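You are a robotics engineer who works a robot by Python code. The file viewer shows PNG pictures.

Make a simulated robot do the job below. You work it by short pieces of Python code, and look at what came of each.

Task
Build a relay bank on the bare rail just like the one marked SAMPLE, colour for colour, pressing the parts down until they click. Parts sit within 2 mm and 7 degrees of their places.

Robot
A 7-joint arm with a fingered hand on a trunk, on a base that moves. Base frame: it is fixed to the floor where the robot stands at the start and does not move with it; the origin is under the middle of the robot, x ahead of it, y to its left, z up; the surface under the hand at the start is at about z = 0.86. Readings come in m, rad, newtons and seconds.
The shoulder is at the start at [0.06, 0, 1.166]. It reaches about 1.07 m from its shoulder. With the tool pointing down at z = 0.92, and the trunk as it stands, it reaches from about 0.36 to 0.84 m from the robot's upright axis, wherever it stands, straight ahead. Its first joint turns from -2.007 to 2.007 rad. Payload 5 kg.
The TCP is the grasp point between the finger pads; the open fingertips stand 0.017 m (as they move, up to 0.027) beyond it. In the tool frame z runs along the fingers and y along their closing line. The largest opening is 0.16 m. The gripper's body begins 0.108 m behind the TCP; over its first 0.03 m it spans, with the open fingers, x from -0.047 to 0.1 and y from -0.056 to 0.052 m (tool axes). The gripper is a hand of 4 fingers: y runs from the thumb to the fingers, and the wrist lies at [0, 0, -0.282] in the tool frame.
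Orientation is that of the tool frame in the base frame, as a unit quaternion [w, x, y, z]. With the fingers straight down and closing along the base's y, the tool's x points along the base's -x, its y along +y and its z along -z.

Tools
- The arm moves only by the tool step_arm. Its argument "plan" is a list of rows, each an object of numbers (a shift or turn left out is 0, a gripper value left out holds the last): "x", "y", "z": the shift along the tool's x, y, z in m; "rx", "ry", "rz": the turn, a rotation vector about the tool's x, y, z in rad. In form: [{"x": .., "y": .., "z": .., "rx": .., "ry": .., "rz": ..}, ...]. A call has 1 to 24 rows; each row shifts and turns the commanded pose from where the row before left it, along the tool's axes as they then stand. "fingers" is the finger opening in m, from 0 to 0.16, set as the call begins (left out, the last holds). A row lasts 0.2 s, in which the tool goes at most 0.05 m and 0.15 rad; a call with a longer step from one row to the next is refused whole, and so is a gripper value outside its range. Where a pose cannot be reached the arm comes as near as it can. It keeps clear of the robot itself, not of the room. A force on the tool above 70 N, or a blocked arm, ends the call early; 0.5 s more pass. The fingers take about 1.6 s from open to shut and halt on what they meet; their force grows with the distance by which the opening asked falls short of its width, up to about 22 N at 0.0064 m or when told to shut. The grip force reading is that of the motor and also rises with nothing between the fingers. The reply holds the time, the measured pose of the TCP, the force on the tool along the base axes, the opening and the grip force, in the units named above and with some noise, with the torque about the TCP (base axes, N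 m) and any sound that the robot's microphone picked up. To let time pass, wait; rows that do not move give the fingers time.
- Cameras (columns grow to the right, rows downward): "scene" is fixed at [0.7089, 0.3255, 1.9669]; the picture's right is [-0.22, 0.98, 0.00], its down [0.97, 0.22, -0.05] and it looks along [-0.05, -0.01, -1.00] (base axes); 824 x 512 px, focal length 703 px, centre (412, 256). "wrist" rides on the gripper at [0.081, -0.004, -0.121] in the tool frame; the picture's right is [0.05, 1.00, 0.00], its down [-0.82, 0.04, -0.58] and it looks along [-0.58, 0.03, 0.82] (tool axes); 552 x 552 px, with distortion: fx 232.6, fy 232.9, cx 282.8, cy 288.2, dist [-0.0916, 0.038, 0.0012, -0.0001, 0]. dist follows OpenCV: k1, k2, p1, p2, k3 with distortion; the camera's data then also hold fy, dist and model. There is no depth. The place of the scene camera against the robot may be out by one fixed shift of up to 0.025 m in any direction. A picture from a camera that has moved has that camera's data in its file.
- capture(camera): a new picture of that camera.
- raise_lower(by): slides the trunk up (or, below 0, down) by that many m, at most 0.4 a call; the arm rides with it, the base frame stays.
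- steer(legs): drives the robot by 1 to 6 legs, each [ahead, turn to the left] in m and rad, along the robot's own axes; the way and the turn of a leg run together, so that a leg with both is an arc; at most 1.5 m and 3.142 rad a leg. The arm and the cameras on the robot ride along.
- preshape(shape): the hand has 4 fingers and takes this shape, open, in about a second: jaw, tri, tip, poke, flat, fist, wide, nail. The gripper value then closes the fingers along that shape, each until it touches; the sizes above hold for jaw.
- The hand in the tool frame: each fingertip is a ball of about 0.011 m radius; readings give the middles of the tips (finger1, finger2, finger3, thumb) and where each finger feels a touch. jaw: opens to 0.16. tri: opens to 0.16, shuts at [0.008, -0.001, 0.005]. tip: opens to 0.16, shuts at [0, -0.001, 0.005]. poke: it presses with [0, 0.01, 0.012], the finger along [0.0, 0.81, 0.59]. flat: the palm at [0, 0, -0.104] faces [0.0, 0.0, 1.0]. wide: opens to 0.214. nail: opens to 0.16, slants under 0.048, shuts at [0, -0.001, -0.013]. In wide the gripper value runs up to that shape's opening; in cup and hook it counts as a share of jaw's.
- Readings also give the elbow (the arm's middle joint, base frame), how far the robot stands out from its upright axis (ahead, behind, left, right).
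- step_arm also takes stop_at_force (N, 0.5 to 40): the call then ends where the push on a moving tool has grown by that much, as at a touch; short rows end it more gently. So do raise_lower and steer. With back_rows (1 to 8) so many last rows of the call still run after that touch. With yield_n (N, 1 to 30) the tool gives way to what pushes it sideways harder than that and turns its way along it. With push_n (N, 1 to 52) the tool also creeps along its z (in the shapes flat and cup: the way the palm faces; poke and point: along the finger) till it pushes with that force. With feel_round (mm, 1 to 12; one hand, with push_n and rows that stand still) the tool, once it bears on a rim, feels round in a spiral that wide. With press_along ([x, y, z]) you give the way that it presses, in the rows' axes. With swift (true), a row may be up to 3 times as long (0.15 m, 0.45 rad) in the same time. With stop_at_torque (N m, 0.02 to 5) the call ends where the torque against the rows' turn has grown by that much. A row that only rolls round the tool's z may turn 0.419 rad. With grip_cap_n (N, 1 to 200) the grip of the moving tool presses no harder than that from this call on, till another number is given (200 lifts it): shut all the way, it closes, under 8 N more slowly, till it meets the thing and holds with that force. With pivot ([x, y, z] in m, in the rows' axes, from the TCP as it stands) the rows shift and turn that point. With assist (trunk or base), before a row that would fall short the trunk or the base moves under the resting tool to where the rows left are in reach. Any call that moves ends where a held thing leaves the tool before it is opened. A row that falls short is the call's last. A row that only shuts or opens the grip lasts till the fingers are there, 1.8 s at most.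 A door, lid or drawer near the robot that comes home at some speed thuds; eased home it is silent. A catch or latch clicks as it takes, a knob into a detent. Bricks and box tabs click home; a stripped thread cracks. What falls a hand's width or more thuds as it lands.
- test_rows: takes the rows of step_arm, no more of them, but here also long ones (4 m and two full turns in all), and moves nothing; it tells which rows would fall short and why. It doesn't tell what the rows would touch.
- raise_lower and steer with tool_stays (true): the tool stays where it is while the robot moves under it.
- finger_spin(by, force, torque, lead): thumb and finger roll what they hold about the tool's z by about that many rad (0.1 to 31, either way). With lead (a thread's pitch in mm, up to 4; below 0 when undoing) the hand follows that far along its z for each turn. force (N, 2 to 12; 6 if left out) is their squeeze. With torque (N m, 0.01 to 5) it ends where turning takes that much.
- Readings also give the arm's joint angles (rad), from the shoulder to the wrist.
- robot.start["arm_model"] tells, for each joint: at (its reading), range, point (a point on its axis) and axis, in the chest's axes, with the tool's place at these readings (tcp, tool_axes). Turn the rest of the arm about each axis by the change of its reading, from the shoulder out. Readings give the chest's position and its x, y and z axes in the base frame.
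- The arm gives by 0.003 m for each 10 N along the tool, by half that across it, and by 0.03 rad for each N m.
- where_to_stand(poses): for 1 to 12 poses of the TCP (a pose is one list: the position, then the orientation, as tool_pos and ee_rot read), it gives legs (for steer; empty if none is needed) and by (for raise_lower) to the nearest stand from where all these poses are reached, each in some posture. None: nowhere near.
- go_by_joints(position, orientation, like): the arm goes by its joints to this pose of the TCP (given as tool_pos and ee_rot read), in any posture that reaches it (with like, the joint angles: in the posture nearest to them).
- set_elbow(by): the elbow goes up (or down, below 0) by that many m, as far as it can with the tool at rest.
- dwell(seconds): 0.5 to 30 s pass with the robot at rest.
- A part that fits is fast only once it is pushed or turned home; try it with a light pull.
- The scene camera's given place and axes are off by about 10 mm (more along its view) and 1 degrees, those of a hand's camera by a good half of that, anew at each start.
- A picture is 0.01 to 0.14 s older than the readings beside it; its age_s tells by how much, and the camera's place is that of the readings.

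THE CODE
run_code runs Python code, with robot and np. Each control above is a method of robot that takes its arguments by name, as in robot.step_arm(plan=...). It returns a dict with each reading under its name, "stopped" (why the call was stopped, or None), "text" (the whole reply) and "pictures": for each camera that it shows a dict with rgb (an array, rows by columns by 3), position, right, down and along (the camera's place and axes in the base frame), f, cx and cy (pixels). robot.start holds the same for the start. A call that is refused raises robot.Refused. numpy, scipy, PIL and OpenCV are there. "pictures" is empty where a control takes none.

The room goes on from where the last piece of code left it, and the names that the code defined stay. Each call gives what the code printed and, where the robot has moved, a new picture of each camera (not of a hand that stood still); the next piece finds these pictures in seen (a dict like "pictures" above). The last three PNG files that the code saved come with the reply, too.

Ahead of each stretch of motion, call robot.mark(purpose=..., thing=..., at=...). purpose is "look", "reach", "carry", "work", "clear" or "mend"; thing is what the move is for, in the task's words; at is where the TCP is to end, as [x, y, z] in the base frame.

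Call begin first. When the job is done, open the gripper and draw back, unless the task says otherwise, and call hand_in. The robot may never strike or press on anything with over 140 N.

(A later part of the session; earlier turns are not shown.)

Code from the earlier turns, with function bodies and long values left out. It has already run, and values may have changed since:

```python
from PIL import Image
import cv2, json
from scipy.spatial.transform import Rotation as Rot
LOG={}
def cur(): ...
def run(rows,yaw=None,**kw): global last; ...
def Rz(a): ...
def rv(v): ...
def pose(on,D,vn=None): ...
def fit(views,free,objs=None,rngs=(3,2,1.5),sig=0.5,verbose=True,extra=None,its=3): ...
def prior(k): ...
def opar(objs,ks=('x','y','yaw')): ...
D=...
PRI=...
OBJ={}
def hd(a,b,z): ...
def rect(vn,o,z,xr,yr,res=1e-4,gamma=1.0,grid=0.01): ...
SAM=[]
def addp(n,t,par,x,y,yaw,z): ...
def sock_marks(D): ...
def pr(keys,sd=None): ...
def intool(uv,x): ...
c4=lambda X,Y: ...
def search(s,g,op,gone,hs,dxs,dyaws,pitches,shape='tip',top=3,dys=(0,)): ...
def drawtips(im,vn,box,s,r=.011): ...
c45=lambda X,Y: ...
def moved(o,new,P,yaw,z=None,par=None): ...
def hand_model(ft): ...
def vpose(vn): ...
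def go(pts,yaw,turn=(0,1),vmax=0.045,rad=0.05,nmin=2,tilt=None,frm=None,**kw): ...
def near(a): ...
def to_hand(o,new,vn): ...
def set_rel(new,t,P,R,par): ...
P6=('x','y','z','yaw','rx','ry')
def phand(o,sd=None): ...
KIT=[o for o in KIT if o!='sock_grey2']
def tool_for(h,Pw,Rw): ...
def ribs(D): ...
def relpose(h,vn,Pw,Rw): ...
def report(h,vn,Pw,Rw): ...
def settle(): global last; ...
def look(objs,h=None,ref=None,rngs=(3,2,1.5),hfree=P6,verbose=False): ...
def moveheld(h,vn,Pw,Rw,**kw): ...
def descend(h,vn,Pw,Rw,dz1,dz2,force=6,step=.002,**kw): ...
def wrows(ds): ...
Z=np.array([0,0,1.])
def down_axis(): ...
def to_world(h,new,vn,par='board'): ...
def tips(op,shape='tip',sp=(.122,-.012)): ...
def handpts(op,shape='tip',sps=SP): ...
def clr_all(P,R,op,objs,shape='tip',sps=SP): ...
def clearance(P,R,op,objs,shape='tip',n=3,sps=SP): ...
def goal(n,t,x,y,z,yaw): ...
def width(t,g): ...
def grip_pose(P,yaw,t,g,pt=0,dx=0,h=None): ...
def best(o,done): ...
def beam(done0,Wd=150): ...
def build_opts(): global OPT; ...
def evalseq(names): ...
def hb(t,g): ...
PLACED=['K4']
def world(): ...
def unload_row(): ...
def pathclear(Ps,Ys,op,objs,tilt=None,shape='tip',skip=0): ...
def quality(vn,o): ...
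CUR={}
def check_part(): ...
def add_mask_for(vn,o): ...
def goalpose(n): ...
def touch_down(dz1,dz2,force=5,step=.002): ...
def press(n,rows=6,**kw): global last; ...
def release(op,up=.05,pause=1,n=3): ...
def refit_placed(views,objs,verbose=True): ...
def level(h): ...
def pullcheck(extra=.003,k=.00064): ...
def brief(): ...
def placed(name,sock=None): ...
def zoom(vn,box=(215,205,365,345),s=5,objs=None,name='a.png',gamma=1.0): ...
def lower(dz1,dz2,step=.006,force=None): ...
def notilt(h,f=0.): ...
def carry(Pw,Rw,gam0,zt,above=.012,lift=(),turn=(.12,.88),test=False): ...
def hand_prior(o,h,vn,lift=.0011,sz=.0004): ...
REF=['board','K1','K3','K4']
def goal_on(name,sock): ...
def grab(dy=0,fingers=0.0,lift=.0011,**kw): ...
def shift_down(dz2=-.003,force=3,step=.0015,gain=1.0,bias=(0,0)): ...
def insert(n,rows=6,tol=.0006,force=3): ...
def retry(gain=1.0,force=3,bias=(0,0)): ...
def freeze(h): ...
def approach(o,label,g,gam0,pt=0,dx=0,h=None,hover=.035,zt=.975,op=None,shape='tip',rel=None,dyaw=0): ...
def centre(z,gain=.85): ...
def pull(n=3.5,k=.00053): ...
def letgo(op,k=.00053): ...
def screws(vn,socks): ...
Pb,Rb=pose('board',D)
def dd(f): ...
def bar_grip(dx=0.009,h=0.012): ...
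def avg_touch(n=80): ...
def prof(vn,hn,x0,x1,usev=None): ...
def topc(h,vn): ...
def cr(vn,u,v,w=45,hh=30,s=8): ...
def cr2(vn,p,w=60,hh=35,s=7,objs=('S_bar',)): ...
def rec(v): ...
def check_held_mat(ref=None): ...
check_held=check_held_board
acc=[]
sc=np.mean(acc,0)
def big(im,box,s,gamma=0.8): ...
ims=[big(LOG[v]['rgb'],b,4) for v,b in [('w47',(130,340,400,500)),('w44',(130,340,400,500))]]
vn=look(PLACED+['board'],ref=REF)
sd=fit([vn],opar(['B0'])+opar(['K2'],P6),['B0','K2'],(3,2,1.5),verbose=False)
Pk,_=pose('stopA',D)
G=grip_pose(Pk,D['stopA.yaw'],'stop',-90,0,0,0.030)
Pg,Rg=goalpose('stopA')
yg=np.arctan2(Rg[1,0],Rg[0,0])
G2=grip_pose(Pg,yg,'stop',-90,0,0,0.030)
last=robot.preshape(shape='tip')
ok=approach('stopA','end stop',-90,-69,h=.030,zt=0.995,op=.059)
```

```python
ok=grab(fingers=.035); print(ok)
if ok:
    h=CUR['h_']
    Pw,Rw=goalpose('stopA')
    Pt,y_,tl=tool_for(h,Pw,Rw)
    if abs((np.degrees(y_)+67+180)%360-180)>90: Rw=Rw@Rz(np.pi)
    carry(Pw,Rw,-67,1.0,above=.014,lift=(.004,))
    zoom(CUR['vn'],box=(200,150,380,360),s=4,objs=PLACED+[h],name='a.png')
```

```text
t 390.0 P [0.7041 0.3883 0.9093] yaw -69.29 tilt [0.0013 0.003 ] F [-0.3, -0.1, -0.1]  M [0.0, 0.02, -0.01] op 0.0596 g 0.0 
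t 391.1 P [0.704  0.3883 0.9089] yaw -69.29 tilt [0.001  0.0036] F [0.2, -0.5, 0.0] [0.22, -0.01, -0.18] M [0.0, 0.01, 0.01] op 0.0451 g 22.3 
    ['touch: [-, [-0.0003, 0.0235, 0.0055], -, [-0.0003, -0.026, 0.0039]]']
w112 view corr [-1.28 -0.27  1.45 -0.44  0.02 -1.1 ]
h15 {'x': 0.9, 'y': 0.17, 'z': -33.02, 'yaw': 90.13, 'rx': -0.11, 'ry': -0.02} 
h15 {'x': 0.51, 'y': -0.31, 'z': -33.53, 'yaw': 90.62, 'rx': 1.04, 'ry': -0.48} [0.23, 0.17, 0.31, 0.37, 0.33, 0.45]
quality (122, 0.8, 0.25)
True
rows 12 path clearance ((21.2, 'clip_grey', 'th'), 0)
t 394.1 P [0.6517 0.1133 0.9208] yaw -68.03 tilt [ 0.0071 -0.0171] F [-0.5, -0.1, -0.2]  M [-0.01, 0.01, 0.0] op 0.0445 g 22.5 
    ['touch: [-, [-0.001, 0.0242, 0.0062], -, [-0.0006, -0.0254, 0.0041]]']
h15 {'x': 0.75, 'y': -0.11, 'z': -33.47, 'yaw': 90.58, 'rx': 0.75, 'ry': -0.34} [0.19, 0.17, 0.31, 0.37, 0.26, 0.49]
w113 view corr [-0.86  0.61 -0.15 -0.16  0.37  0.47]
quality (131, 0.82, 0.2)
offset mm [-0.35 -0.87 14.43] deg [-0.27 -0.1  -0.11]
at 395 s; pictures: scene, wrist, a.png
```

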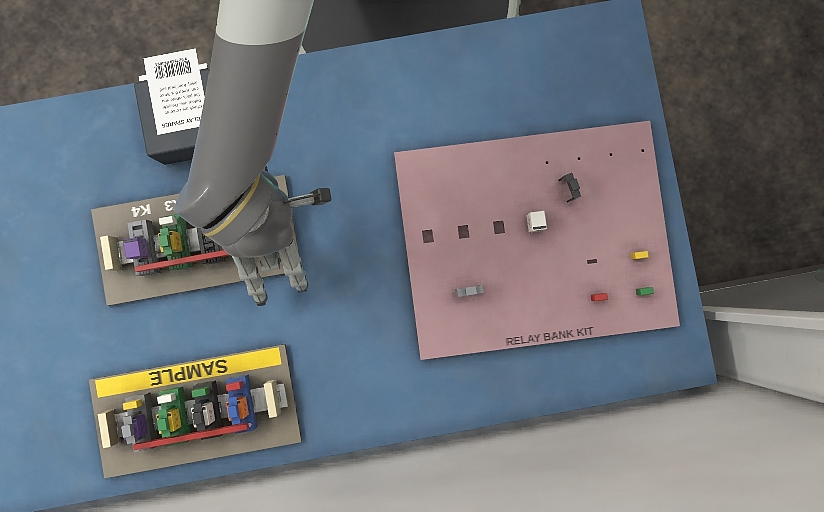

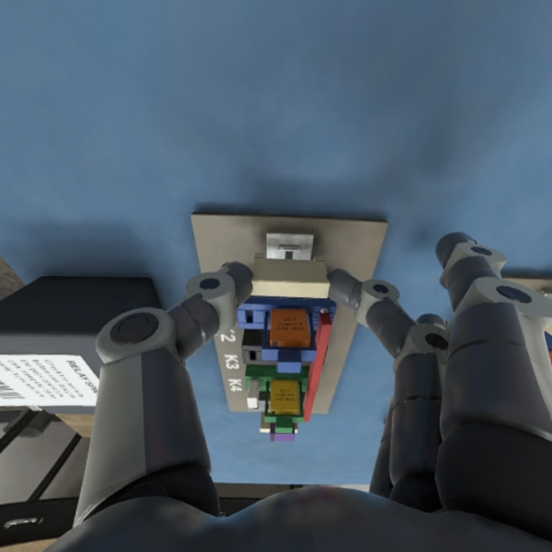

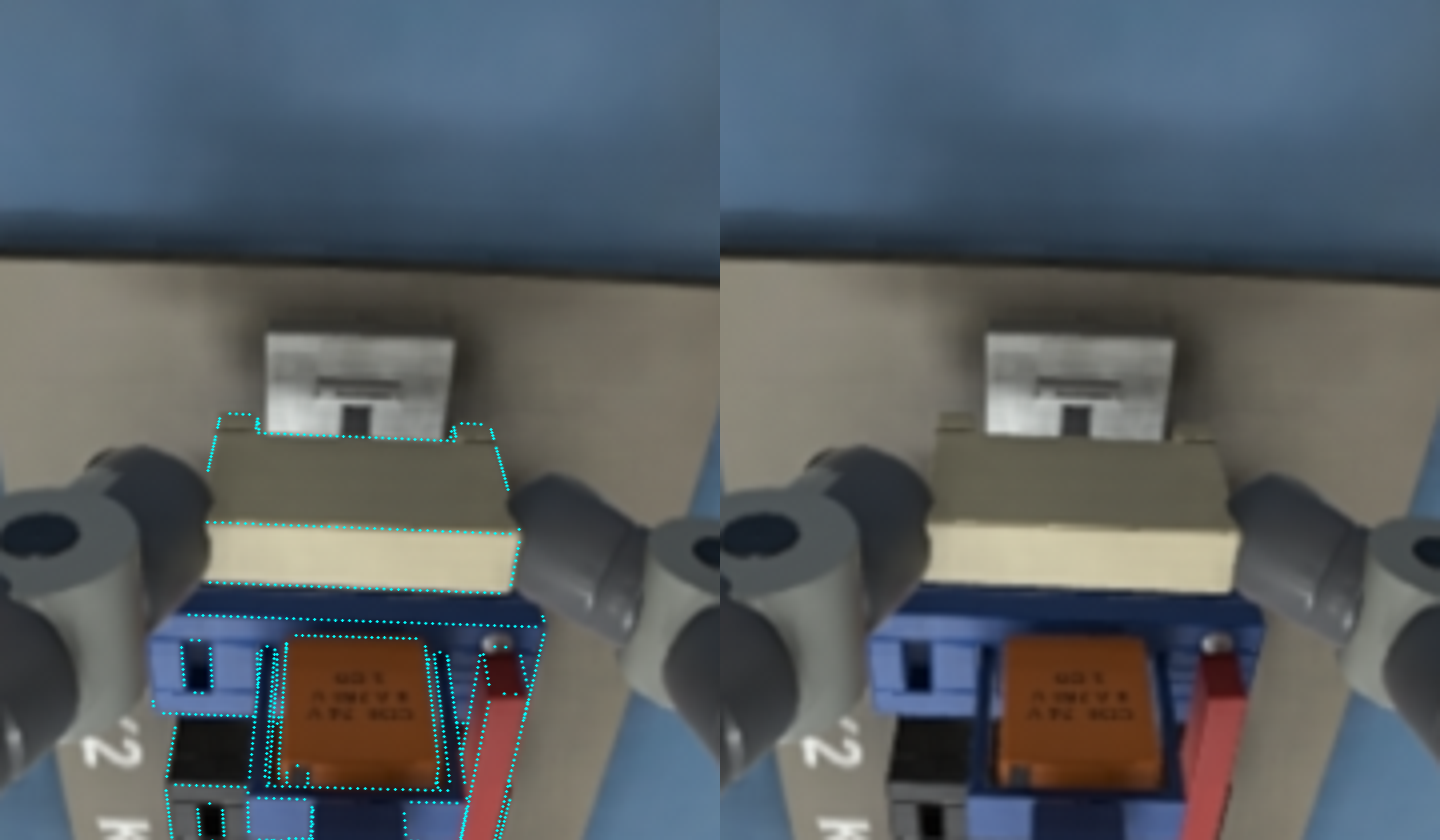

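```python
centre(.009)
d,e=relpose(h,CUR['vn'],Pw,Rw)
if np.hypot(d[0],d[1])<0.0009:
    robot.mark(purpose='work',thing='end stop',at=[round(float(x),4) for x in cur()[0]-Rw@d])
    side=-(Rw@np.array([d[0],d[1],0]))*0.8
    dz=d[2]-0.003
    run(wrows([side-Z*0.0005]+[-Z*(dz-0.0005)/5]*5+[Z*0]*3),stop_at_force=2); brief(); check_held()
```

```text
t 395.6 P [0.6518 0.115  0.915 ] yaw -67.97 tilt [ 0.0048 -0.0198] F [0.0, 0.4, -1.7] [0.15, -0.16, -0.21] M [0.02, -0.01, 0.01] op 0.0445 g 21.8 
    ['touch: [-, [-0.0005, 0.0253, 0.0058], -, [-0.0001, -0.0257, 0.0038]]']
h15 {'x': 0.64, 'y': 0.02, 'z': -33.47, 'yaw': 90.96, 'rx': 1.05, 'ry': -0.59} [0.22, 0.19, 0.3, 0.39, 0.3, 0.5]
w114 view corr [-1.72 -0.26  0.65  1.08  0.72  0.1 ]
quality (131, 0.73, 0.19)
offset mm [-0.49  0.72  8.2 ] deg [ 0.   -0.33  0.26]
t 397.6 P [0.6522 0.1154 0.9109] yaw -67.96 tilt [ 0.0052 -0.0195] F [-0.8, -0.4, -0.4] [0.28, -0.31, -0.16] M [0.0, -0.01, 0.0] op 0.0445 g 21.7 
    ['touch: [-, [0.0005, 0.0245, 0.0061], -, [0.0005, -0.0248, 0.0034]]']
h15 {'x': 0.73, 'y': -0.02, 'z': -33.47, 'yaw': 90.96, 'rx': 0.91, 'ry': -0.53} [0.21, 0.19, 0.31, 0.4, 0.28, 0.5]
w115 view corr [-1.46  0.22  0.76  0.25  0.34  1.08]
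quality (131, 0.77, 0.24)
offset mm [0.26 0.31 3.76] deg [-0.12 -0.24  0.26]
at 398 s; pictures: scene, wrist
```

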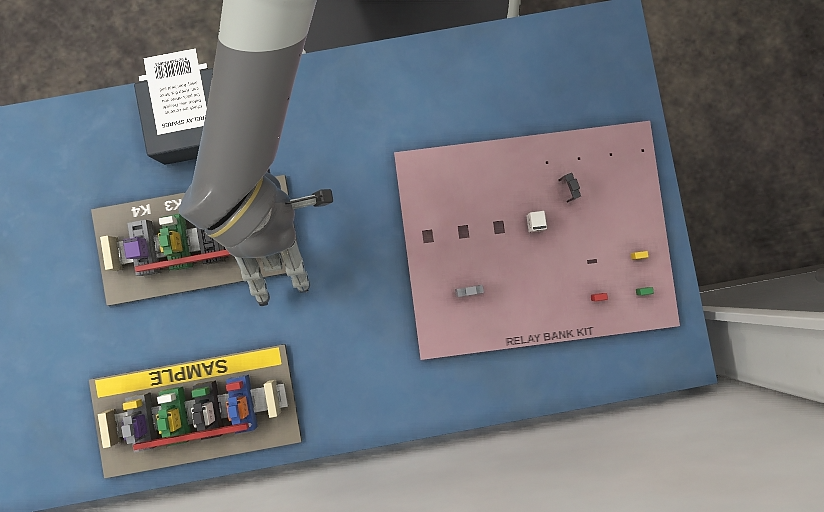

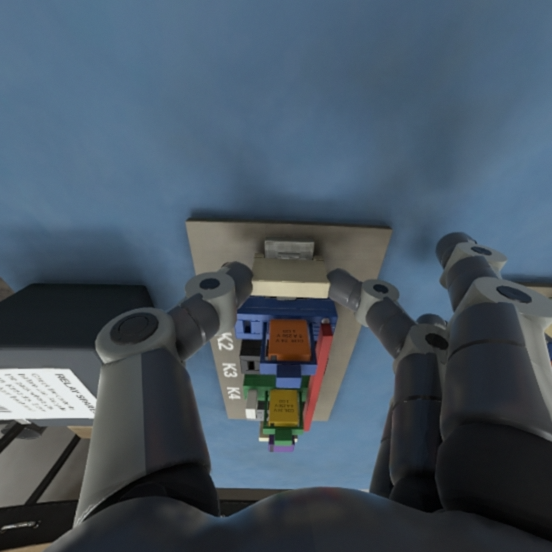

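```python
for dz in (0.0018,0.001,0.001,0.001):
    run(wrows([-Z*dz/2,-Z*dz/2,Z*0,Z*0])); brief(); check_held()
    if 'heard' in last['text'] or last['mean force'][2]>6: break
```

```text
t 398.5 P [0.6534 0.1147 0.9087] yaw -67.99 tilt [ 0.0047 -0.0197] F [0.5, -0.1, -0.1] [0.09, -0.07, -0.08] M [0.0, 0.0, 0.01] op 0.0445 g 22.1 
    ['touch: [-, [0.0002, 0.0247, 0.0059], -, [0.0005, -0.0252, 0.0037]]']
h15 {'x': 0.2, 'y': 0.17, 'z': -33.46, 'yaw': 91.09, 'rx': 1.66, 'ry': -0.86} [0.24, 0.18, 0.3, 0.4, 0.34, 0.48]
w116 view corr [-1.43  1.47  1.06 -0.71  1.81  0.2 ]
quality (129, 0.72, 0.27)
offset mm [0.56 0.56 1.89] deg [ 0.61 -0.5   0.34]
t 399.4 P [0.6531 0.1146 0.9083] yaw -67.98 tilt [ 0.0048 -0.0198] F [0.1, -0.4, -0.1] [-0.39, 0.11, -0.22] M [0.01, -0.03, -0.01] op 0.0445 g 22.0 
    ['touch: [-, [-0.0003, 0.0247, 0.0065], -, [0.0004, -0.0255, 0.0041]]']
h15 {'x': 0.54, 'y': 0.18, 'z': -33.49, 'yaw': 90.98, 'rx': 1.13, 'ry': -0.71} [0.22, 0.18, 0.31, 0.4, 0.3, 0.49]
w117 view corr [-1.53  1.44  1.   -0.58  2.09  0.06]
quality (132, 0.74, 0.25)
offset mm [0.19 0.23 1.48] deg [ 0.09 -0.36  0.25]
t 400.3 P [0.6521 0.1142 0.9078] yaw -68.01 tilt [ 0.0051 -0.02  ] F [0.1, 0.8, 1.7] [0.29, -0.19, 1.11] M [-0.01, 0.0, 0.0] op 0.0445 g 22.3 
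    ['touch: [-, [0.0008, 0.0252, 0.0054], -, [0.0, -0.0249, 0.0038]]']
h15 {'x': 0.81, 'y': 0.15, 'z': -33.52, 'yaw': 91.0, 'rx': 0.85, 'ry': -0.63} [0.21, 0.18, 0.31, 0.39, 0.28, 0.49]
w118 view corr [-1.2   1.9   1.26 -0.46  0.22  0.61]
quality (129, 0.74, 0.23)
offset mm [ 0.14 -0.14  0.74] deg [-0.2  -0.41  0.32]
t 401.2 P [0.6522 0.1142 0.9076] yaw -68.00 tilt [ 0.0051 -0.0201] F [0.4, 0.4, 2.2] [0.41, -0.03, 2.61] M [-0.01, 0.01, 0.01] op 0.0445 g 21.9 
    ['touch: [-, [0.0005, 0.0251, 0.0061], -, [-0.0002, -0.025, 0.0033]]']
h15 {'x': 0.85, 'y': 0.05, 'z': -33.45, 'yaw': 90.74, 'rx': 0.84, 'ry': -0.34} [0.21, 0.18, 0.3, 0.4, 0.28, 0.49]
w119 view corr [-1.23  1.94  1.24 -0.7   0.34  0.52]
quality (129, 0.78, 0.23)
offset mm [ 0.05 -0.24  0.57] deg [-0.23 -0.14  0.06]
at 401 s; pictures: scene, wrist
```

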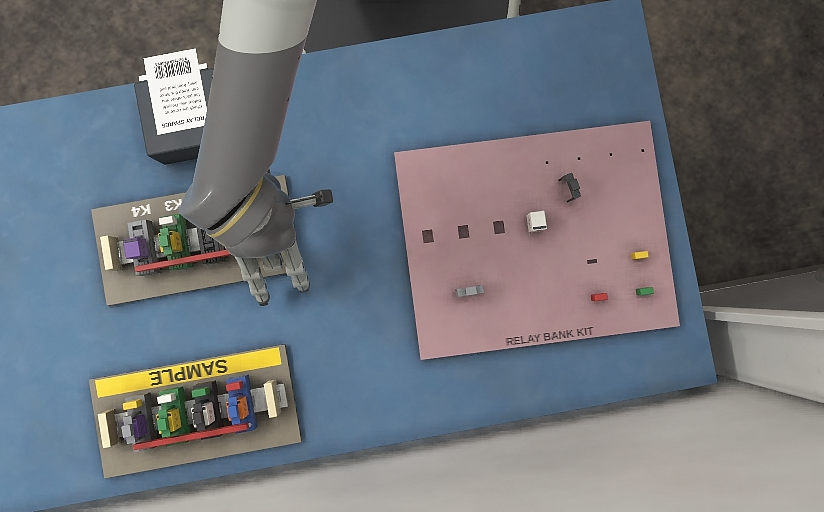

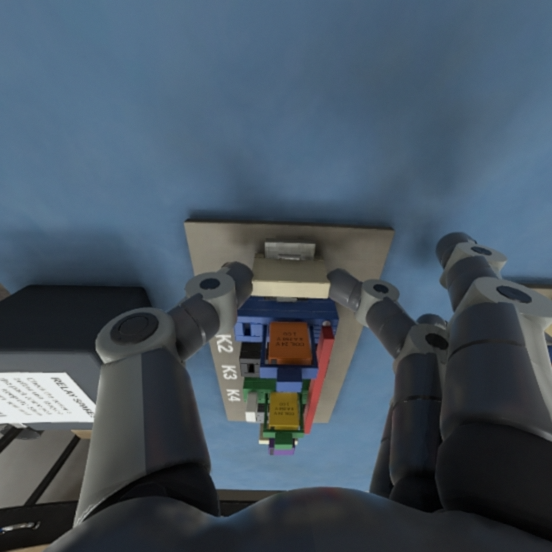

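```python
for dz in (0.0012,0.0012,0.0015,0.002,0.003):
    run(wrows([-Z*dz/2,-Z*dz/2,Z*0,Z*0])); brief(); check_held()
    if 'heard' in last['text']: break
```

```text
t 402.1 P [0.6526 0.1145 0.9064] yaw -67.94 tilt [ 0.0011 -0.0198] F [-0.2, -1.9, 4.6] [-0.53, -1.36, 3.74] M [0.02, -0.06, 0.0] op 0.0445 g 22.1 
    ['touch: [-, [0.0006, 0.0253, 0.0057], -, [-0.0004, -0.0252, 0.0043]]', 'heard: snap']
h15 {'x': 0.81, 'y': 0.08, 'z': -33.35, 'yaw': 90.47, 'rx': 1.14, 'ry': -0.31} [0.21, 0.18, 0.31, 0.41, 0.29, 0.5]
w120 view corr [-1.36  1.11  1.33  0.83  1.14 -0.49]
quality (129, 0.78, 0.22)
offset mm [ 0.19 -0.88 -0.57] deg [-0.02 -0.25 -0.24]
at 402 s; pictures: scene, wrist
```

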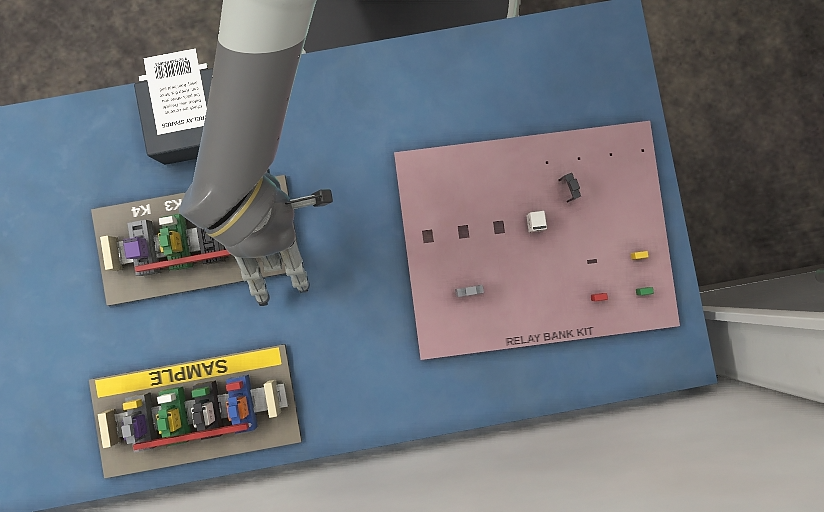

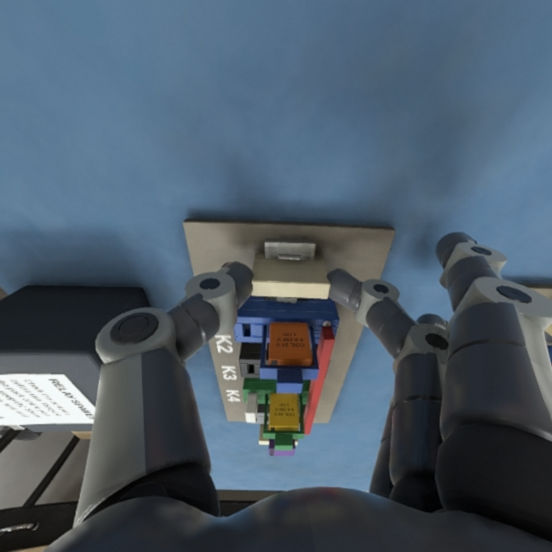

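```python
press(8,4); check_held()
held=pull(3.5); check_held()
if held:
    placed('E1'); letgo(.060)
    vn=look(PLACED+['board'],ref=REF)
    for p_ in P6: PRI.pop('E1.'+p_,None)
    sd=fit([vn],opar(['E1'],P6),['E1'],(3,2,1.5),verbose=False); phand('E1',sd)
    zoom(vn,box=(230,200,350,360),s=6,objs=PLACED,name='a.png',gamma=0.7)
```

```text
t 403.2 P [0.6529 0.1143 0.9063] yaw -67.98 tilt [ 0.0014 -0.0215] F [-0.7, -2.2, 7.0] [-0.54, -1.52, 6.56] M [0.03, -0.02, 0.03] op 0.0447 g 21.5 
    ['touch: [-, [-0.0007, 0.0246, 0.0061], -, [0.0, -0.0248, 0.0038]]']
h15 {'x': 0.83, 'y': 0.01, 'z': -33.24, 'yaw': 90.28, 'rx': 1.22, 'ry': -0.15} [0.21, 0.18, 0.3, 0.41, 0.29, 0.51]
w121 view corr [-1.4   1.11  1.4   0.75  1.24 -0.37]
quality (129, 0.77, 0.2)
offset mm [ 0.16 -0.94 -0.65] deg [ 0.03 -0.11 -0.44]
t 404.1 P [0.6528 0.1141 0.9069] yaw -68.01 tilt [ 0.002  -0.0182] F [0.0, -2.1, -3.3] [0.89, -2.02, -3.51] M [0.02, -0.1, 0.01] op 0.0443 g 22.5 
    ['touch: [-, [-0.0003, 0.0245, 0.0062], -, [0.0004, -0.0246, 0.004]]']
held -3.51
h15 {'x': 0.3, 'y': 0.44, 'z': -33.62, 'yaw': 90.92, 'rx': 1.86, 'ry': -1.0} [0.21, 0.19, 0.3, 0.43, 0.29, 0.54]
w122 view corr [-1.21  1.42  1.67 -0.51  1.22  0.13]
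quality (129, 0.82, 0.25)
offset mm [ 0.52 -0.32 -0.22] deg [ 0.84 -0.89  0.23]
E1 {'x': 0.4, 'y': 122.2, 'z': 1.5, 'yaw': 0.23, 'rx': 0.0, 'ry': 0.0} 
t 405.6 P [0.6522 0.1134 0.9432] yaw -67.96 tilt [ 0.0032 -0.0192] F [-0.5, 0.0, -0.6]  M [0.0, 0.0, 0.03] op 0.0598 g 0.1 
w123 view corr [-1.23  1.01  0.28 -0.63  0.78  0.4 ]
E1 {'x': 0.72, 'y': 122.41, 'z': 1.73, 'yaw': 0.2, 'rx': 0.65, 'ry': -1.3} [0.26, 0.31, 0.63, 0.42, 0.34, 0.61]
at 406 s; pictures: scene, wrist, a.png
```

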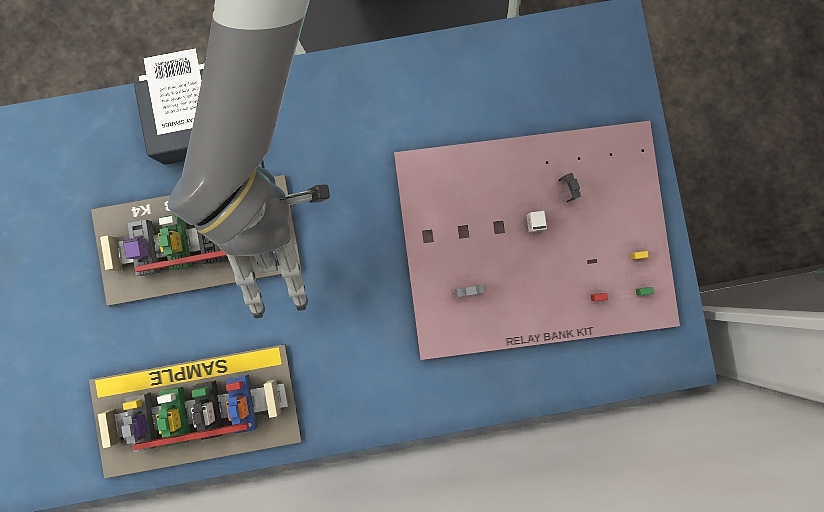

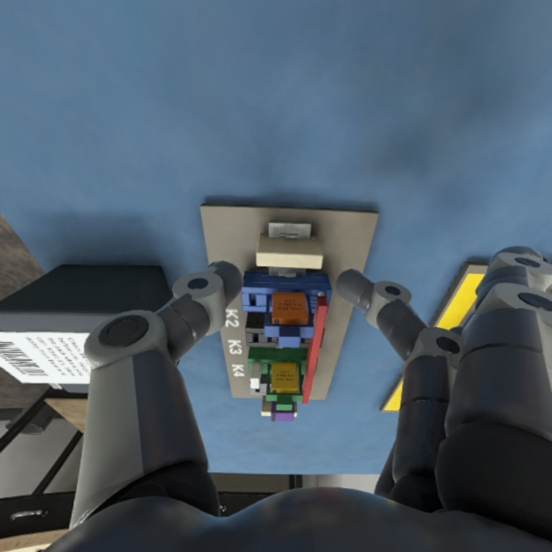

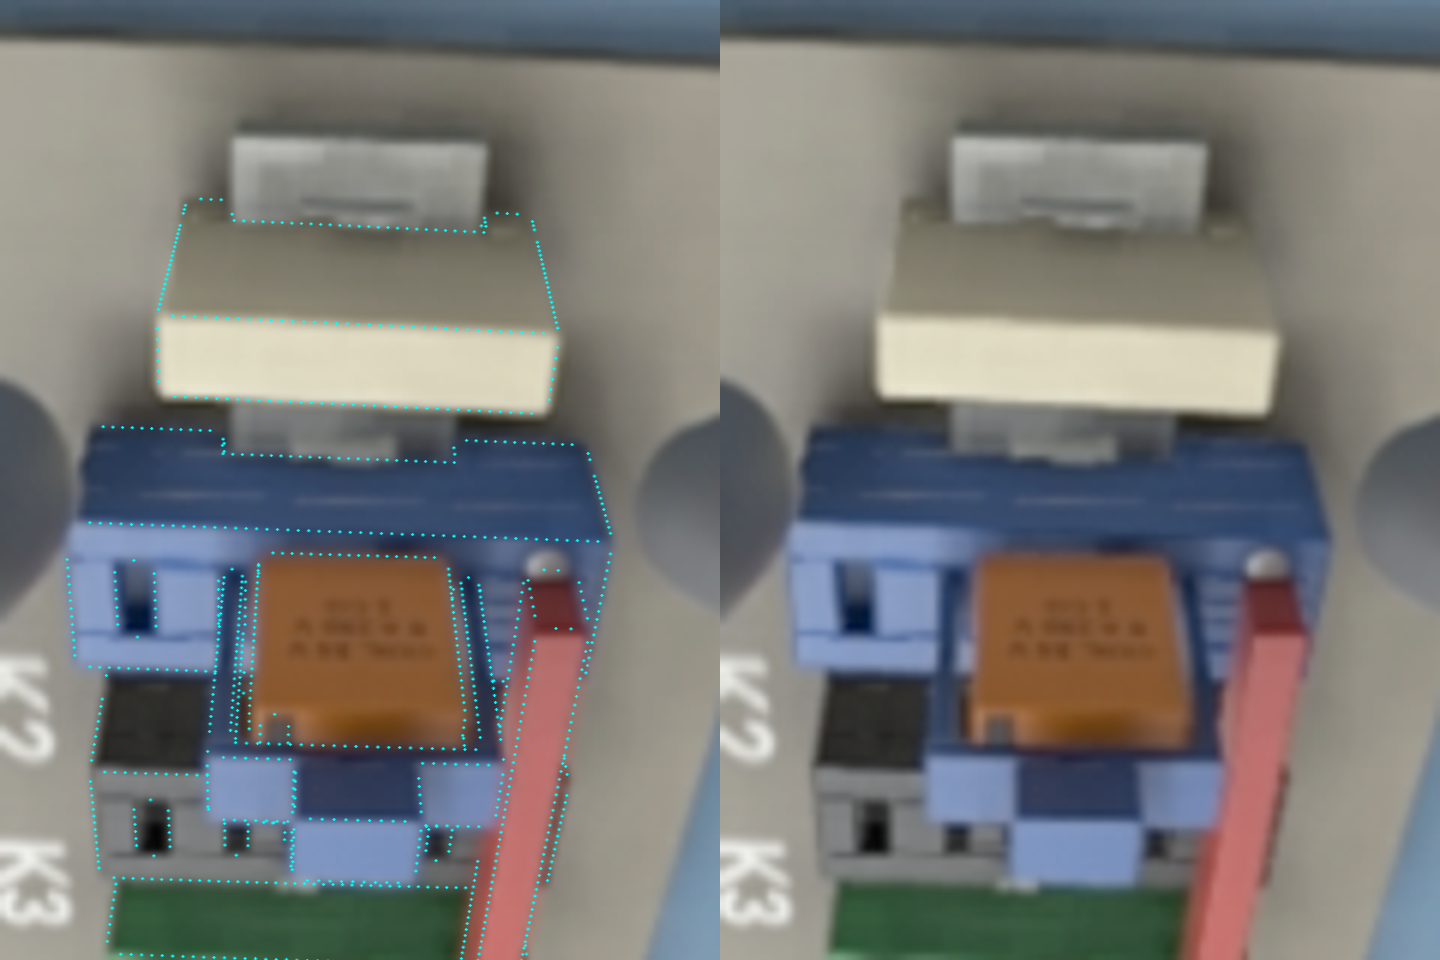

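```python
Dsave=dict(D); PRIsave=dict(PRI)
print({k:round(D[k]*1000,2) for k in ['zB','zS0','zm','zb']},{k:v for k,v in PRI.items() if k in('zB','bH','bW','bL')})
vs=[v for v in LOG if isinstance(LOG[v],dict) and 'bar' in LOG[v].get('objs',[]) and v[0]=='w' and v not in('w103',)]
# original kit pose of the bar
D['bar.x'],D['bar.y'],D['bar.yaw']=0.44025,0.5714,1.9142
qs=[(v,quality(v,'bar')) for v in vs]
print([(v,q[0],q[1]) for v,q in qs if q[0]>20])
good=[v for v,q in qs if q[0]>20 and q[1]>0.45 and v not in('w0','w1')]
D['zbar']=0.0; OBJ['bar']['z']=('zm','zbar')
for k in ('bH','bW','bL'): PRI.pop(k,None)
sd=fit(good,['bar.x','bar.y','bar.yaw','zbar','bH','bW','bL'],['bar'],(2,1.5),verbose=False)
print({k:round(D[k]*1000,2) for k in ['zbar','bH','bW','bL']},sd)
```

```text
{'zB': np.float64(1.06), 'zS0': np.float64(1.55), 'zm': np.float64(874.69), 'zb': np.float64(871.17)} {}
[('w1', 76, 1.0), ('w2', 131, 0.94), ('w3', 128, 1.0), ('w4', 69, 0.84), ('w5', 246, 0.95), ('w6', 172, 0.76), ('w19', 44, 1.0), ('w24', 34, 0.97), ('w25', 32, 0.97), ('w30', 144, 0.92), ('w31', 138, 0.96), ('w35', 295, 0.69), ('w36', 338, 0.58), ('w48', 228, 0.64), ('w49', 109, 0.4), ('w53', 162, 0.96), ('w54', 162, 0.94), ('w59', 127, 1.0), ('w60', 126, 0.98), ('w64', 156, 0.96), ('w65', 160, 0.92), ('w82', 306, 0.36), ('w83', 369, 0.53)]
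{'zbar': np.float64(-1.24), 'bH': np.float64(14.85), 'bW': np.float64(7.49), 'bL': np.float64(166.36)} {'bar.x': np.float64(2.457943983856711e-05), 'bar.y': np.float64(6.15082034385306e-05), 'bar.yaw': np.float64(0.0001886732985278151), 'zbar': np.float64(0.007066386168746979), 'bH': np.float64(0.007066439078195617), 'bW': np.float64(1.691274464677026e-05), 'bL': np.float64(0.00013158960508282962)}
at 406 s; pictures: none, as the robot has not moved
```

```python
D.update(Dsave); D['zbar']=0.0; PRI.clear(); PRI.update(PRIsave)
vs=['w110','w113','w114','w115','w117','w119','w120','w122','w123']
for v in vs:
    if 'B0' not in LOG[v]['objs']: LOG[v]['objs'].append('B0')
sd=fit(vs,['B0.x','B0.y','B0.z','B0.yaw','B0.ry'],['B0'],(2,1.5),verbose=False); phand('B0',sd)
print([quality(v,'B0') for v in vs])
Bfit={p_:D['B0.'+p_] for p_ in P6}
D.update(Dsave)
print(OBJ['sboard'],OBJ['S_sock0'],OBJ['S_tag0'],{k:round(v*1000,2) for k,v in D.items() if k.startswith('sboard')})
vs=['w43','w44','w45','w46','w47']
old={v:list(LOG[v]['objs']) for v in vs}
for v in vs: LOG[v]['objs']=old[v]+SAM+['sboard']
fit(vs,opar(['sboard'])+['zS0'],[o for o in SAM if o!='S_bar'],(3,2,1.5),verbose=False)
print({k:round(D[k]*1000,2) for k in ['sboard.x','sboard.y','sboard.yaw','zS0']})
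sd=fit(vs,['zB'],['S_bar'],(2,1.5),verbose=False); print(D['zB'],sd,[quality(v,'S_bar') for v in vs])
zoom('w47',box=(200,380,350,480),s=6,objs=SAM,name='a.png',gamma=0.7)
for v in vs: LOG[v]['objs']=old[v]
D.update(Dsave)
```

```text
B0 {'x': 31.32, 'y': -0.18, 'z': 28.31, 'yaw': 90.18, 'rx': 0.0, 'ry': -0.18} [0.05, 0.25, 0.17, 0.03, 0.08]
[(244, 0.73, 0.27), (210, 0.79, 0.19), (203, 0.82, 0.21), (203, 0.8, 0.2), (204, 0.81, 0.16), (201, 0.77, 0.16), (201, 0.82, 0.15), (201, 0.83, 0.14), (206, 0.76, 0.25)]
{'t': 'sboard', 'z': ('zb',), 'par': None} {'t': 'sock', 'z': ('zS0',), 'par': 'sboard'} {'t': 'tag', 'z': ('sH', 'zT'), 'par': 'S_sock0'} {'sboard.x': np.float64(951.7), 'sboard.y': np.float64(56.72), 'sboard.yaw': np.float64(396.11)}
{'sboard.x': np.float64(952.02), 'sboard.y': np.float64(57.26), 'sboard.yaw': np.float64(392.48), 'zS0': np.float64(0.85)}
0.0013169285086453329 {'zB': np.float64(6.446197402090875e-05)} [(64, 0.83, 0.17), (59, 0.71, 0.27), (56, 0.98, 0.18), (56, 0.57, 0.3), (57, 0.77, 0.19)]
at 406 s; pictures: a.png
```

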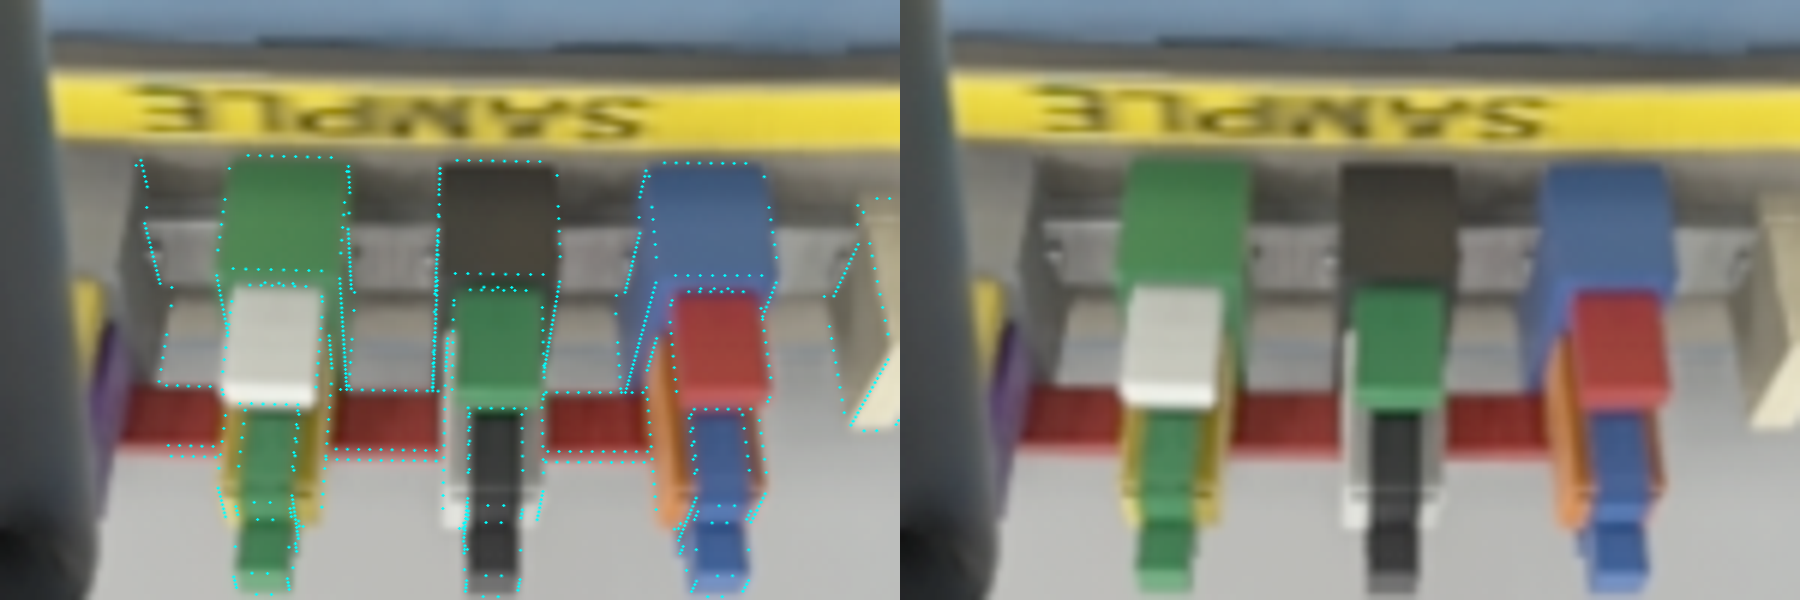

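```python
for p_ in P6: D['B0.'+p_]=Bfit[p_]
D['E1.x'],D['E1.y'],D['E1.z'],D['E1.rx'],D['E1.ry']=0.0004,0.1223,0.0015,0.0,0.0
dd(goal_on)
Pg,Rg=goal_on('rel','K2'); print(np.round(Rb.T@(Pg-Pb)*1000,2),np.degrees(Rot.from_matrix(Rb.T@Rg).as_euler('zyx')))
yg=np.arctan2(Rg[1,0],Rg[0,0])
for op in (0.027,0.036,0.040): print(op,clearance(*grip_pose(Pg,yg,'rel',90),op,PLACED+['box']))
print(hb('rel',90))
```

```text
goal_on : pose sock D () =>Ps, Rs; Rz D 'board.yaw' [] D sock '.yaw' + [] + () =>Rs, name; split '_' () 0 [] =>t; pose 'board' D () 0 [] 2 [] 0.0016 + D 'sH' [] + =>top; D 'xR' [] 0 np pi D 'xR' [] -0.006 0 D 'xT' [] 0 np pi 2 / ('rel', 'clip', 'tag') t [] =>x, dz; =>yaw; Ps, Rs x 0 0 @ + =>P, top; dz + P 2 =>; P, Rs Rz yaw () @ RET 

[ 2.6  25.61 27.96] [-179.8281    0.       -0.    ]
0.027 [(1.6, 'B0', 'f2'), (15.4, 'K2', 'f2'), (27.6, 'R1', 'th')]
0.036 [(1.6, 'B0', 'f2'), (15.4, 'K2', 'f2'), (29.0, 'T3', 'th')]
0.04 [(1.6, 'B0', 'f2'), (15.4, 'K2', 'f2'), (29.0, 'T3', 'th')]
0.0275
at 406 s; pictures: none, as the robot has not moved
```

```python
def goal_on2(t,sock,rollf=1.0):
    Ps,Rs=pose(sock,D)
    x,dz,yaw={'rel':(D['xR'],0,np.pi),'clip':(D['xR'],-0.006,0),'tag':(D['xT'],0,np.pi/2)}[t]
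    P=Ps+Rs@np.array([x,0,D['sH']+dz+0.0001])
    Rf=Rz(D['board.yaw']+D[sock+'.yaw'])@rv((D[sock+'.rx']*rollf,0,0))
    return P,Rf@Rz(yaw)
ok=approach('rel_white','white relay',90,-250,h=.031,zt=0.995); print(ok)
zoom(CUR['vn'],box=(220,200,360,340),s=5,objs=KIT,name='a.png')
```

```text
rows 27 path clearance ((24.0, 'rel_white', 'f2'), 26) grip clearance [(20.4, 'clip_black', 'f3'), (90.0, 'clip_grey', 'th')]
t 411.9 P [0.5627 0.501  0.945 ] yaw -250.47 tilt [-0.0056  0.0033] F [0.0, 0.1, 0.2]  M [-0.04, 0.03, -0.02] op 0.0365 g 0.0 
w124 view corr [-0.27  0.46  0.83  0.12  0.89 -0.37]
rel_white moved [ 0.02 -0.24  0.  ] 0.06 quality (105, 0.99, 0.13) tips [[0.0302, 0.1252, -0.0144], [0.0001, 0.0297, 0.0066], [-0.0302, 0.122, -0.0134], [0.0003, -0.0314, 0.0035]]
True
at 412 s; pictures: scene, wrist, a.png
```

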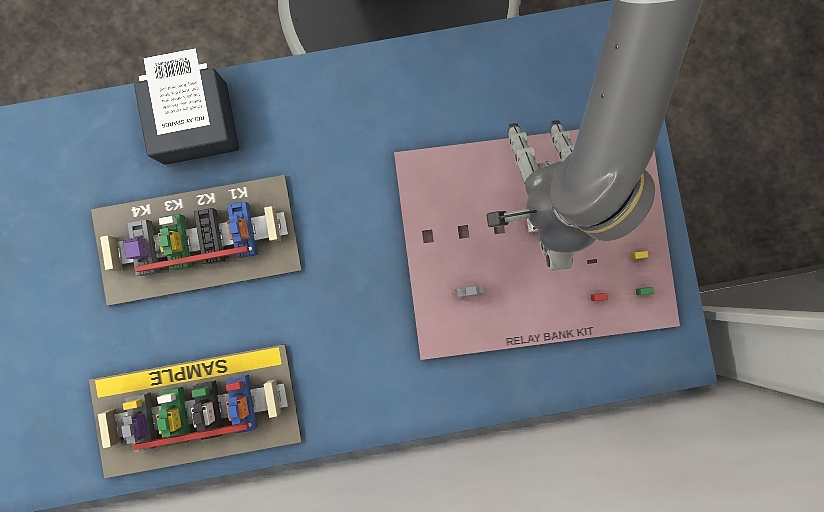

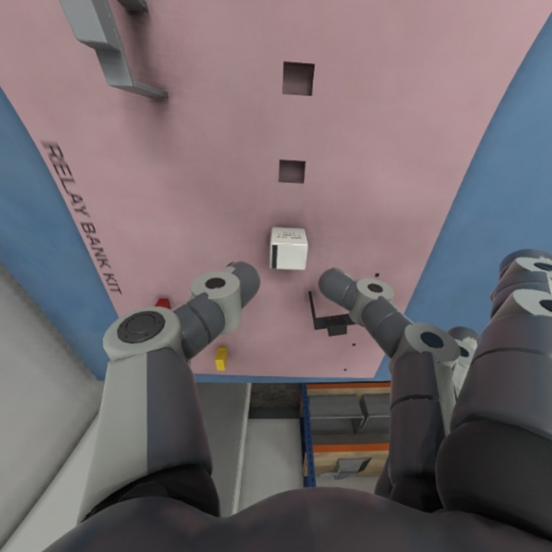

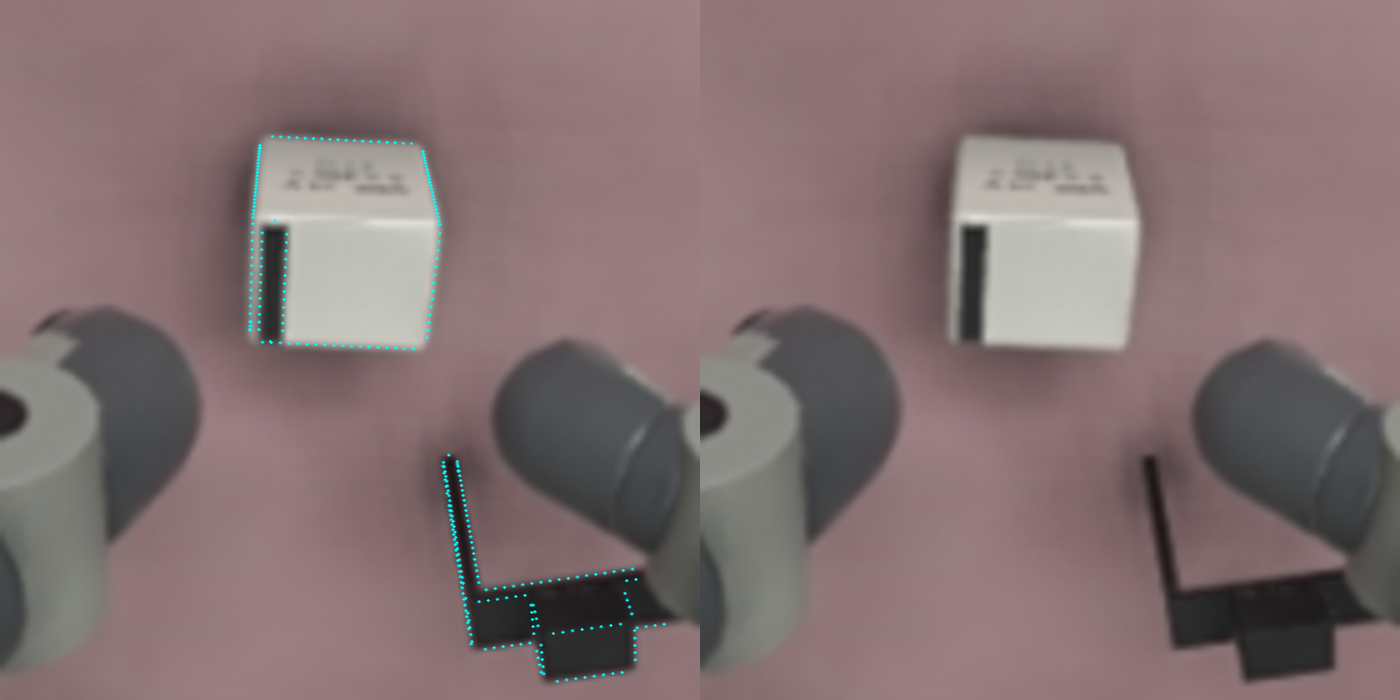

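```python
ok=grab(fingers=.012,lift=.0016); print(ok)
if ok:
    h=CUR['h_']
    Pw,Rw=goal_on2('rel','K2',rollf=0.6)
    print(np.round(Rb.T@(Pw-Pb)*1000,2),np.degrees(tool_for(h,Pw,Rw)[1]))
    carry(Pw,Rw,-67,1.008,above=.014,lift=(.004,.008))
    zoom(CUR['vn'],box=(210,170,370,360),s=4,objs=PLACED+[h],name='a.png',gamma=0.7)
```

```text
t 414.3 P [0.5626 0.4997 0.9107] yaw -250.91 tilt [-0.005  -0.0041] F [0.0, -0.1, 0.0]  M [-0.03, 0.01, -0.02] op 0.0365 g 0.1 
t 415.4 P [0.5625 0.4998 0.911 ] yaw -250.91 tilt [-0.0045 -0.0047] F [0.0, 0.0, -0.1] [0.09, 0.19, -0.06] M [0.03, 0.04, 0.03] op 0.0239 g 22.5 
    ['touch: [-, [0.0, 0.0139, 0.0064], -, [0.0002, -0.0143, 0.0038]]']
w125 view corr [-0.31 -0.01  0.1  -0.04 -0.04  1.18]
h16 {'x': -0.79, 'y': -0.33, 'z': -33.78, 'yaw': -89.58, 'rx': -0.31, 'ry': -0.25} 
h16 {'x': -0.86, 'y': -0.1, 'z': -33.82, 'yaw': -89.3, 'rx': -0.16, 'ry': -1.09} [0.17, 0.13, 0.28, 0.41, 0.43, 0.25]
quality (107, 0.97, 0.06)
True
[ 2.6  24.75 28.34] -67.82811216067742
rows 28 path clearance ((17.8, 'B0', 'f2'), 27)
t 422.3 P [0.6935 0.022  0.9471] yaw -68.02 tilt [-0.0223  0.016 ] F [-0.3, -0.8, 0.2]  M [-0.02, 0.0, -0.03] op 0.0239 g 22.0 
    ['touch: [-, [0.0002, 0.0137, 0.0059], -, [-0.0003, -0.0138, 0.0036]]']
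h16 {'x': -1.16, 'y': -0.67, 'z': -33.7, 'yaw': -89.72, 'rx': -0.88, 'ry': -2.24} [0.19, 0.16, 0.31, 0.45, 0.45, 0.3]
w126 view corr [-1.72  0.5  -0.09 -0.46 -0.9  -1.02]
quality (121, 0.85, 0.17)
offset mm [-0.45  0.05 14.44] deg [-0.64 -1.01 -0.08]
at 423 s; pictures: scene, wrist, a.png
```

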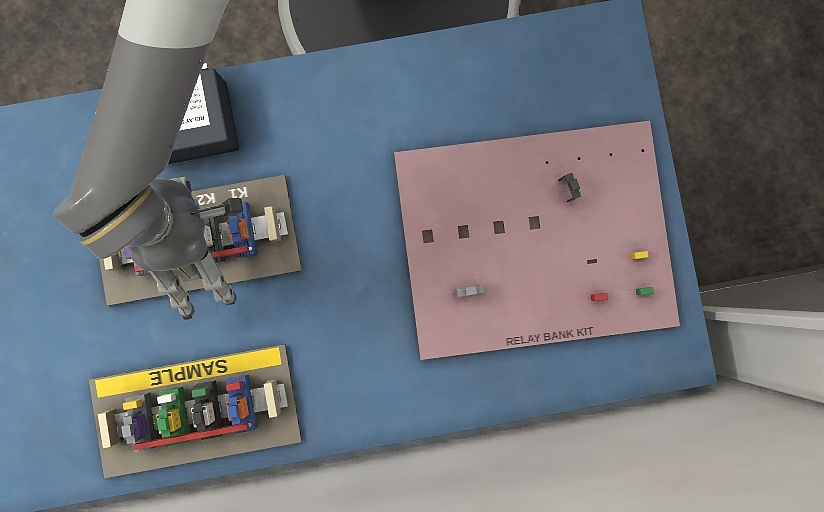

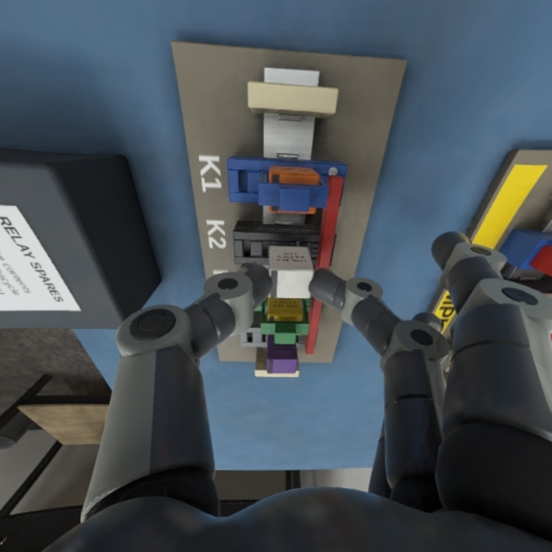

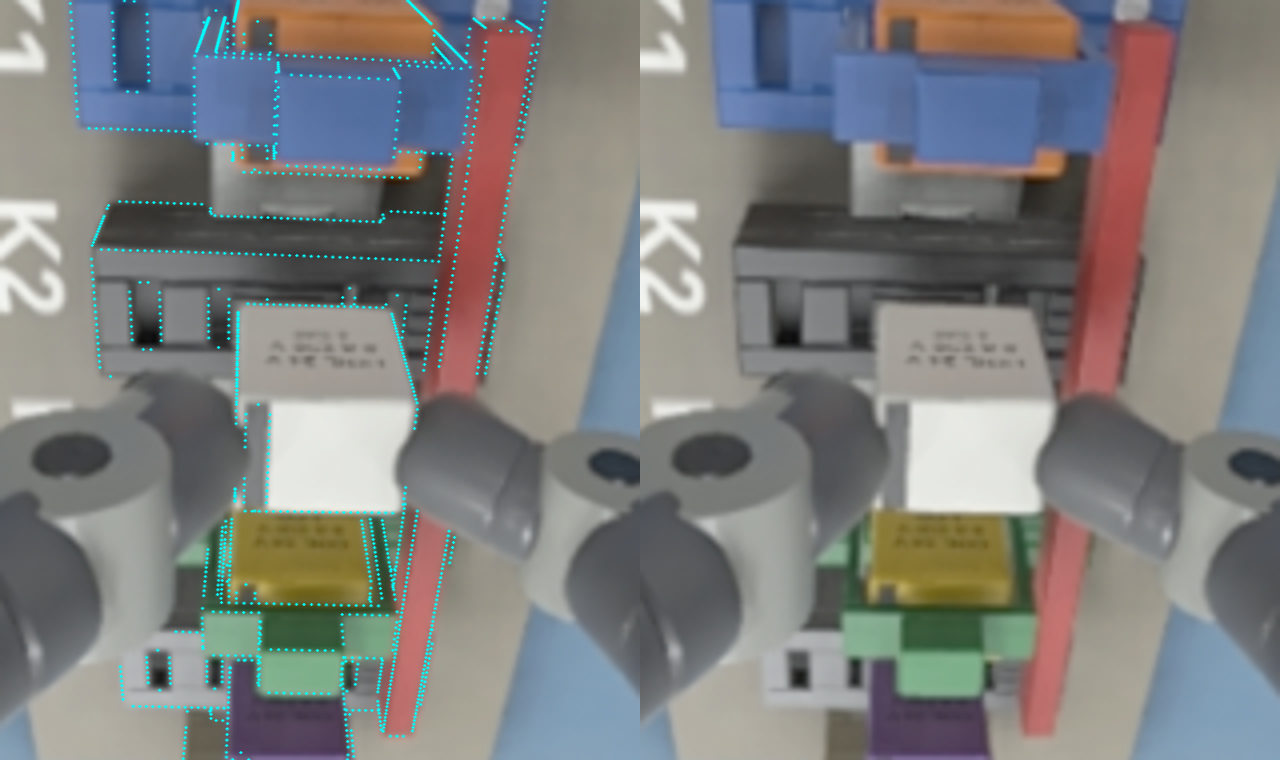

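```python
centre(.0095)
d,e=relpose(h,CUR['vn'],Pw,Rw)
if np.hypot(d[0],d[1])<0.0011:
    shift_down(gain=0.85); print(CUR['snap'])
```

```text
t 423.7 P [0.6931 0.0227 0.943 ] yaw -67.43 tilt [-0.0221  0.0134] F [0.0, -0.2, -0.7] [0.22, 0.17, -0.47] M [-0.01, 0.0, -0.03] op 0.0239 g 21.3 
    ['touch: [-, [-0.0005, 0.0142, 0.0044], -, [0.0002, -0.0138, 0.0035]]']
h16 {'x': -1.2, 'y': -0.76, 'z': -33.59, 'yaw': -89.55, 'rx': -0.81, 'ry': -2.33} [0.18, 0.12, 0.31, 0.36, 0.44, 0.23]
w127 view corr [-1.85  0.76  0.45 -0.46 -1.54  0.67]
quality (124, 0.92, 0.14)
offset mm [ 0.02 -0.55  9.03] deg [-0.56 -1.1   0.08]
t 425.4 P [0.6929 0.0222 0.9398] yaw -67.46 tilt [-0.023  0.015] F [0.1, 0.1, -1.6]  M [0.0, 0.06, 0.03] op 0.0242 g 22.4 STOP stopped in row 6: the force on the tool changed by as much as was aske
    ['touch: [-, [0.0003, 0.0144, 0.0047], -, [-0.0001, -0.0144, 0.0038]]']
h16 {'x': -1.26, 'y': -0.67, 'z': -33.59, 'yaw': -89.52, 'rx': -1.02, 'ry': -2.24} [0.17, 0.12, 0.31, 0.37, 0.43, 0.24]
w128 view corr [-0.16  1.42  1.2  -0.81  0.2  -1.09]
quality (116, 0.92, 0.17)
offset mm [ 0.12 -0.35  5.66] deg [-0.74 -1.03  0.07]
False
at 425 s; pictures: scene, wrist
```

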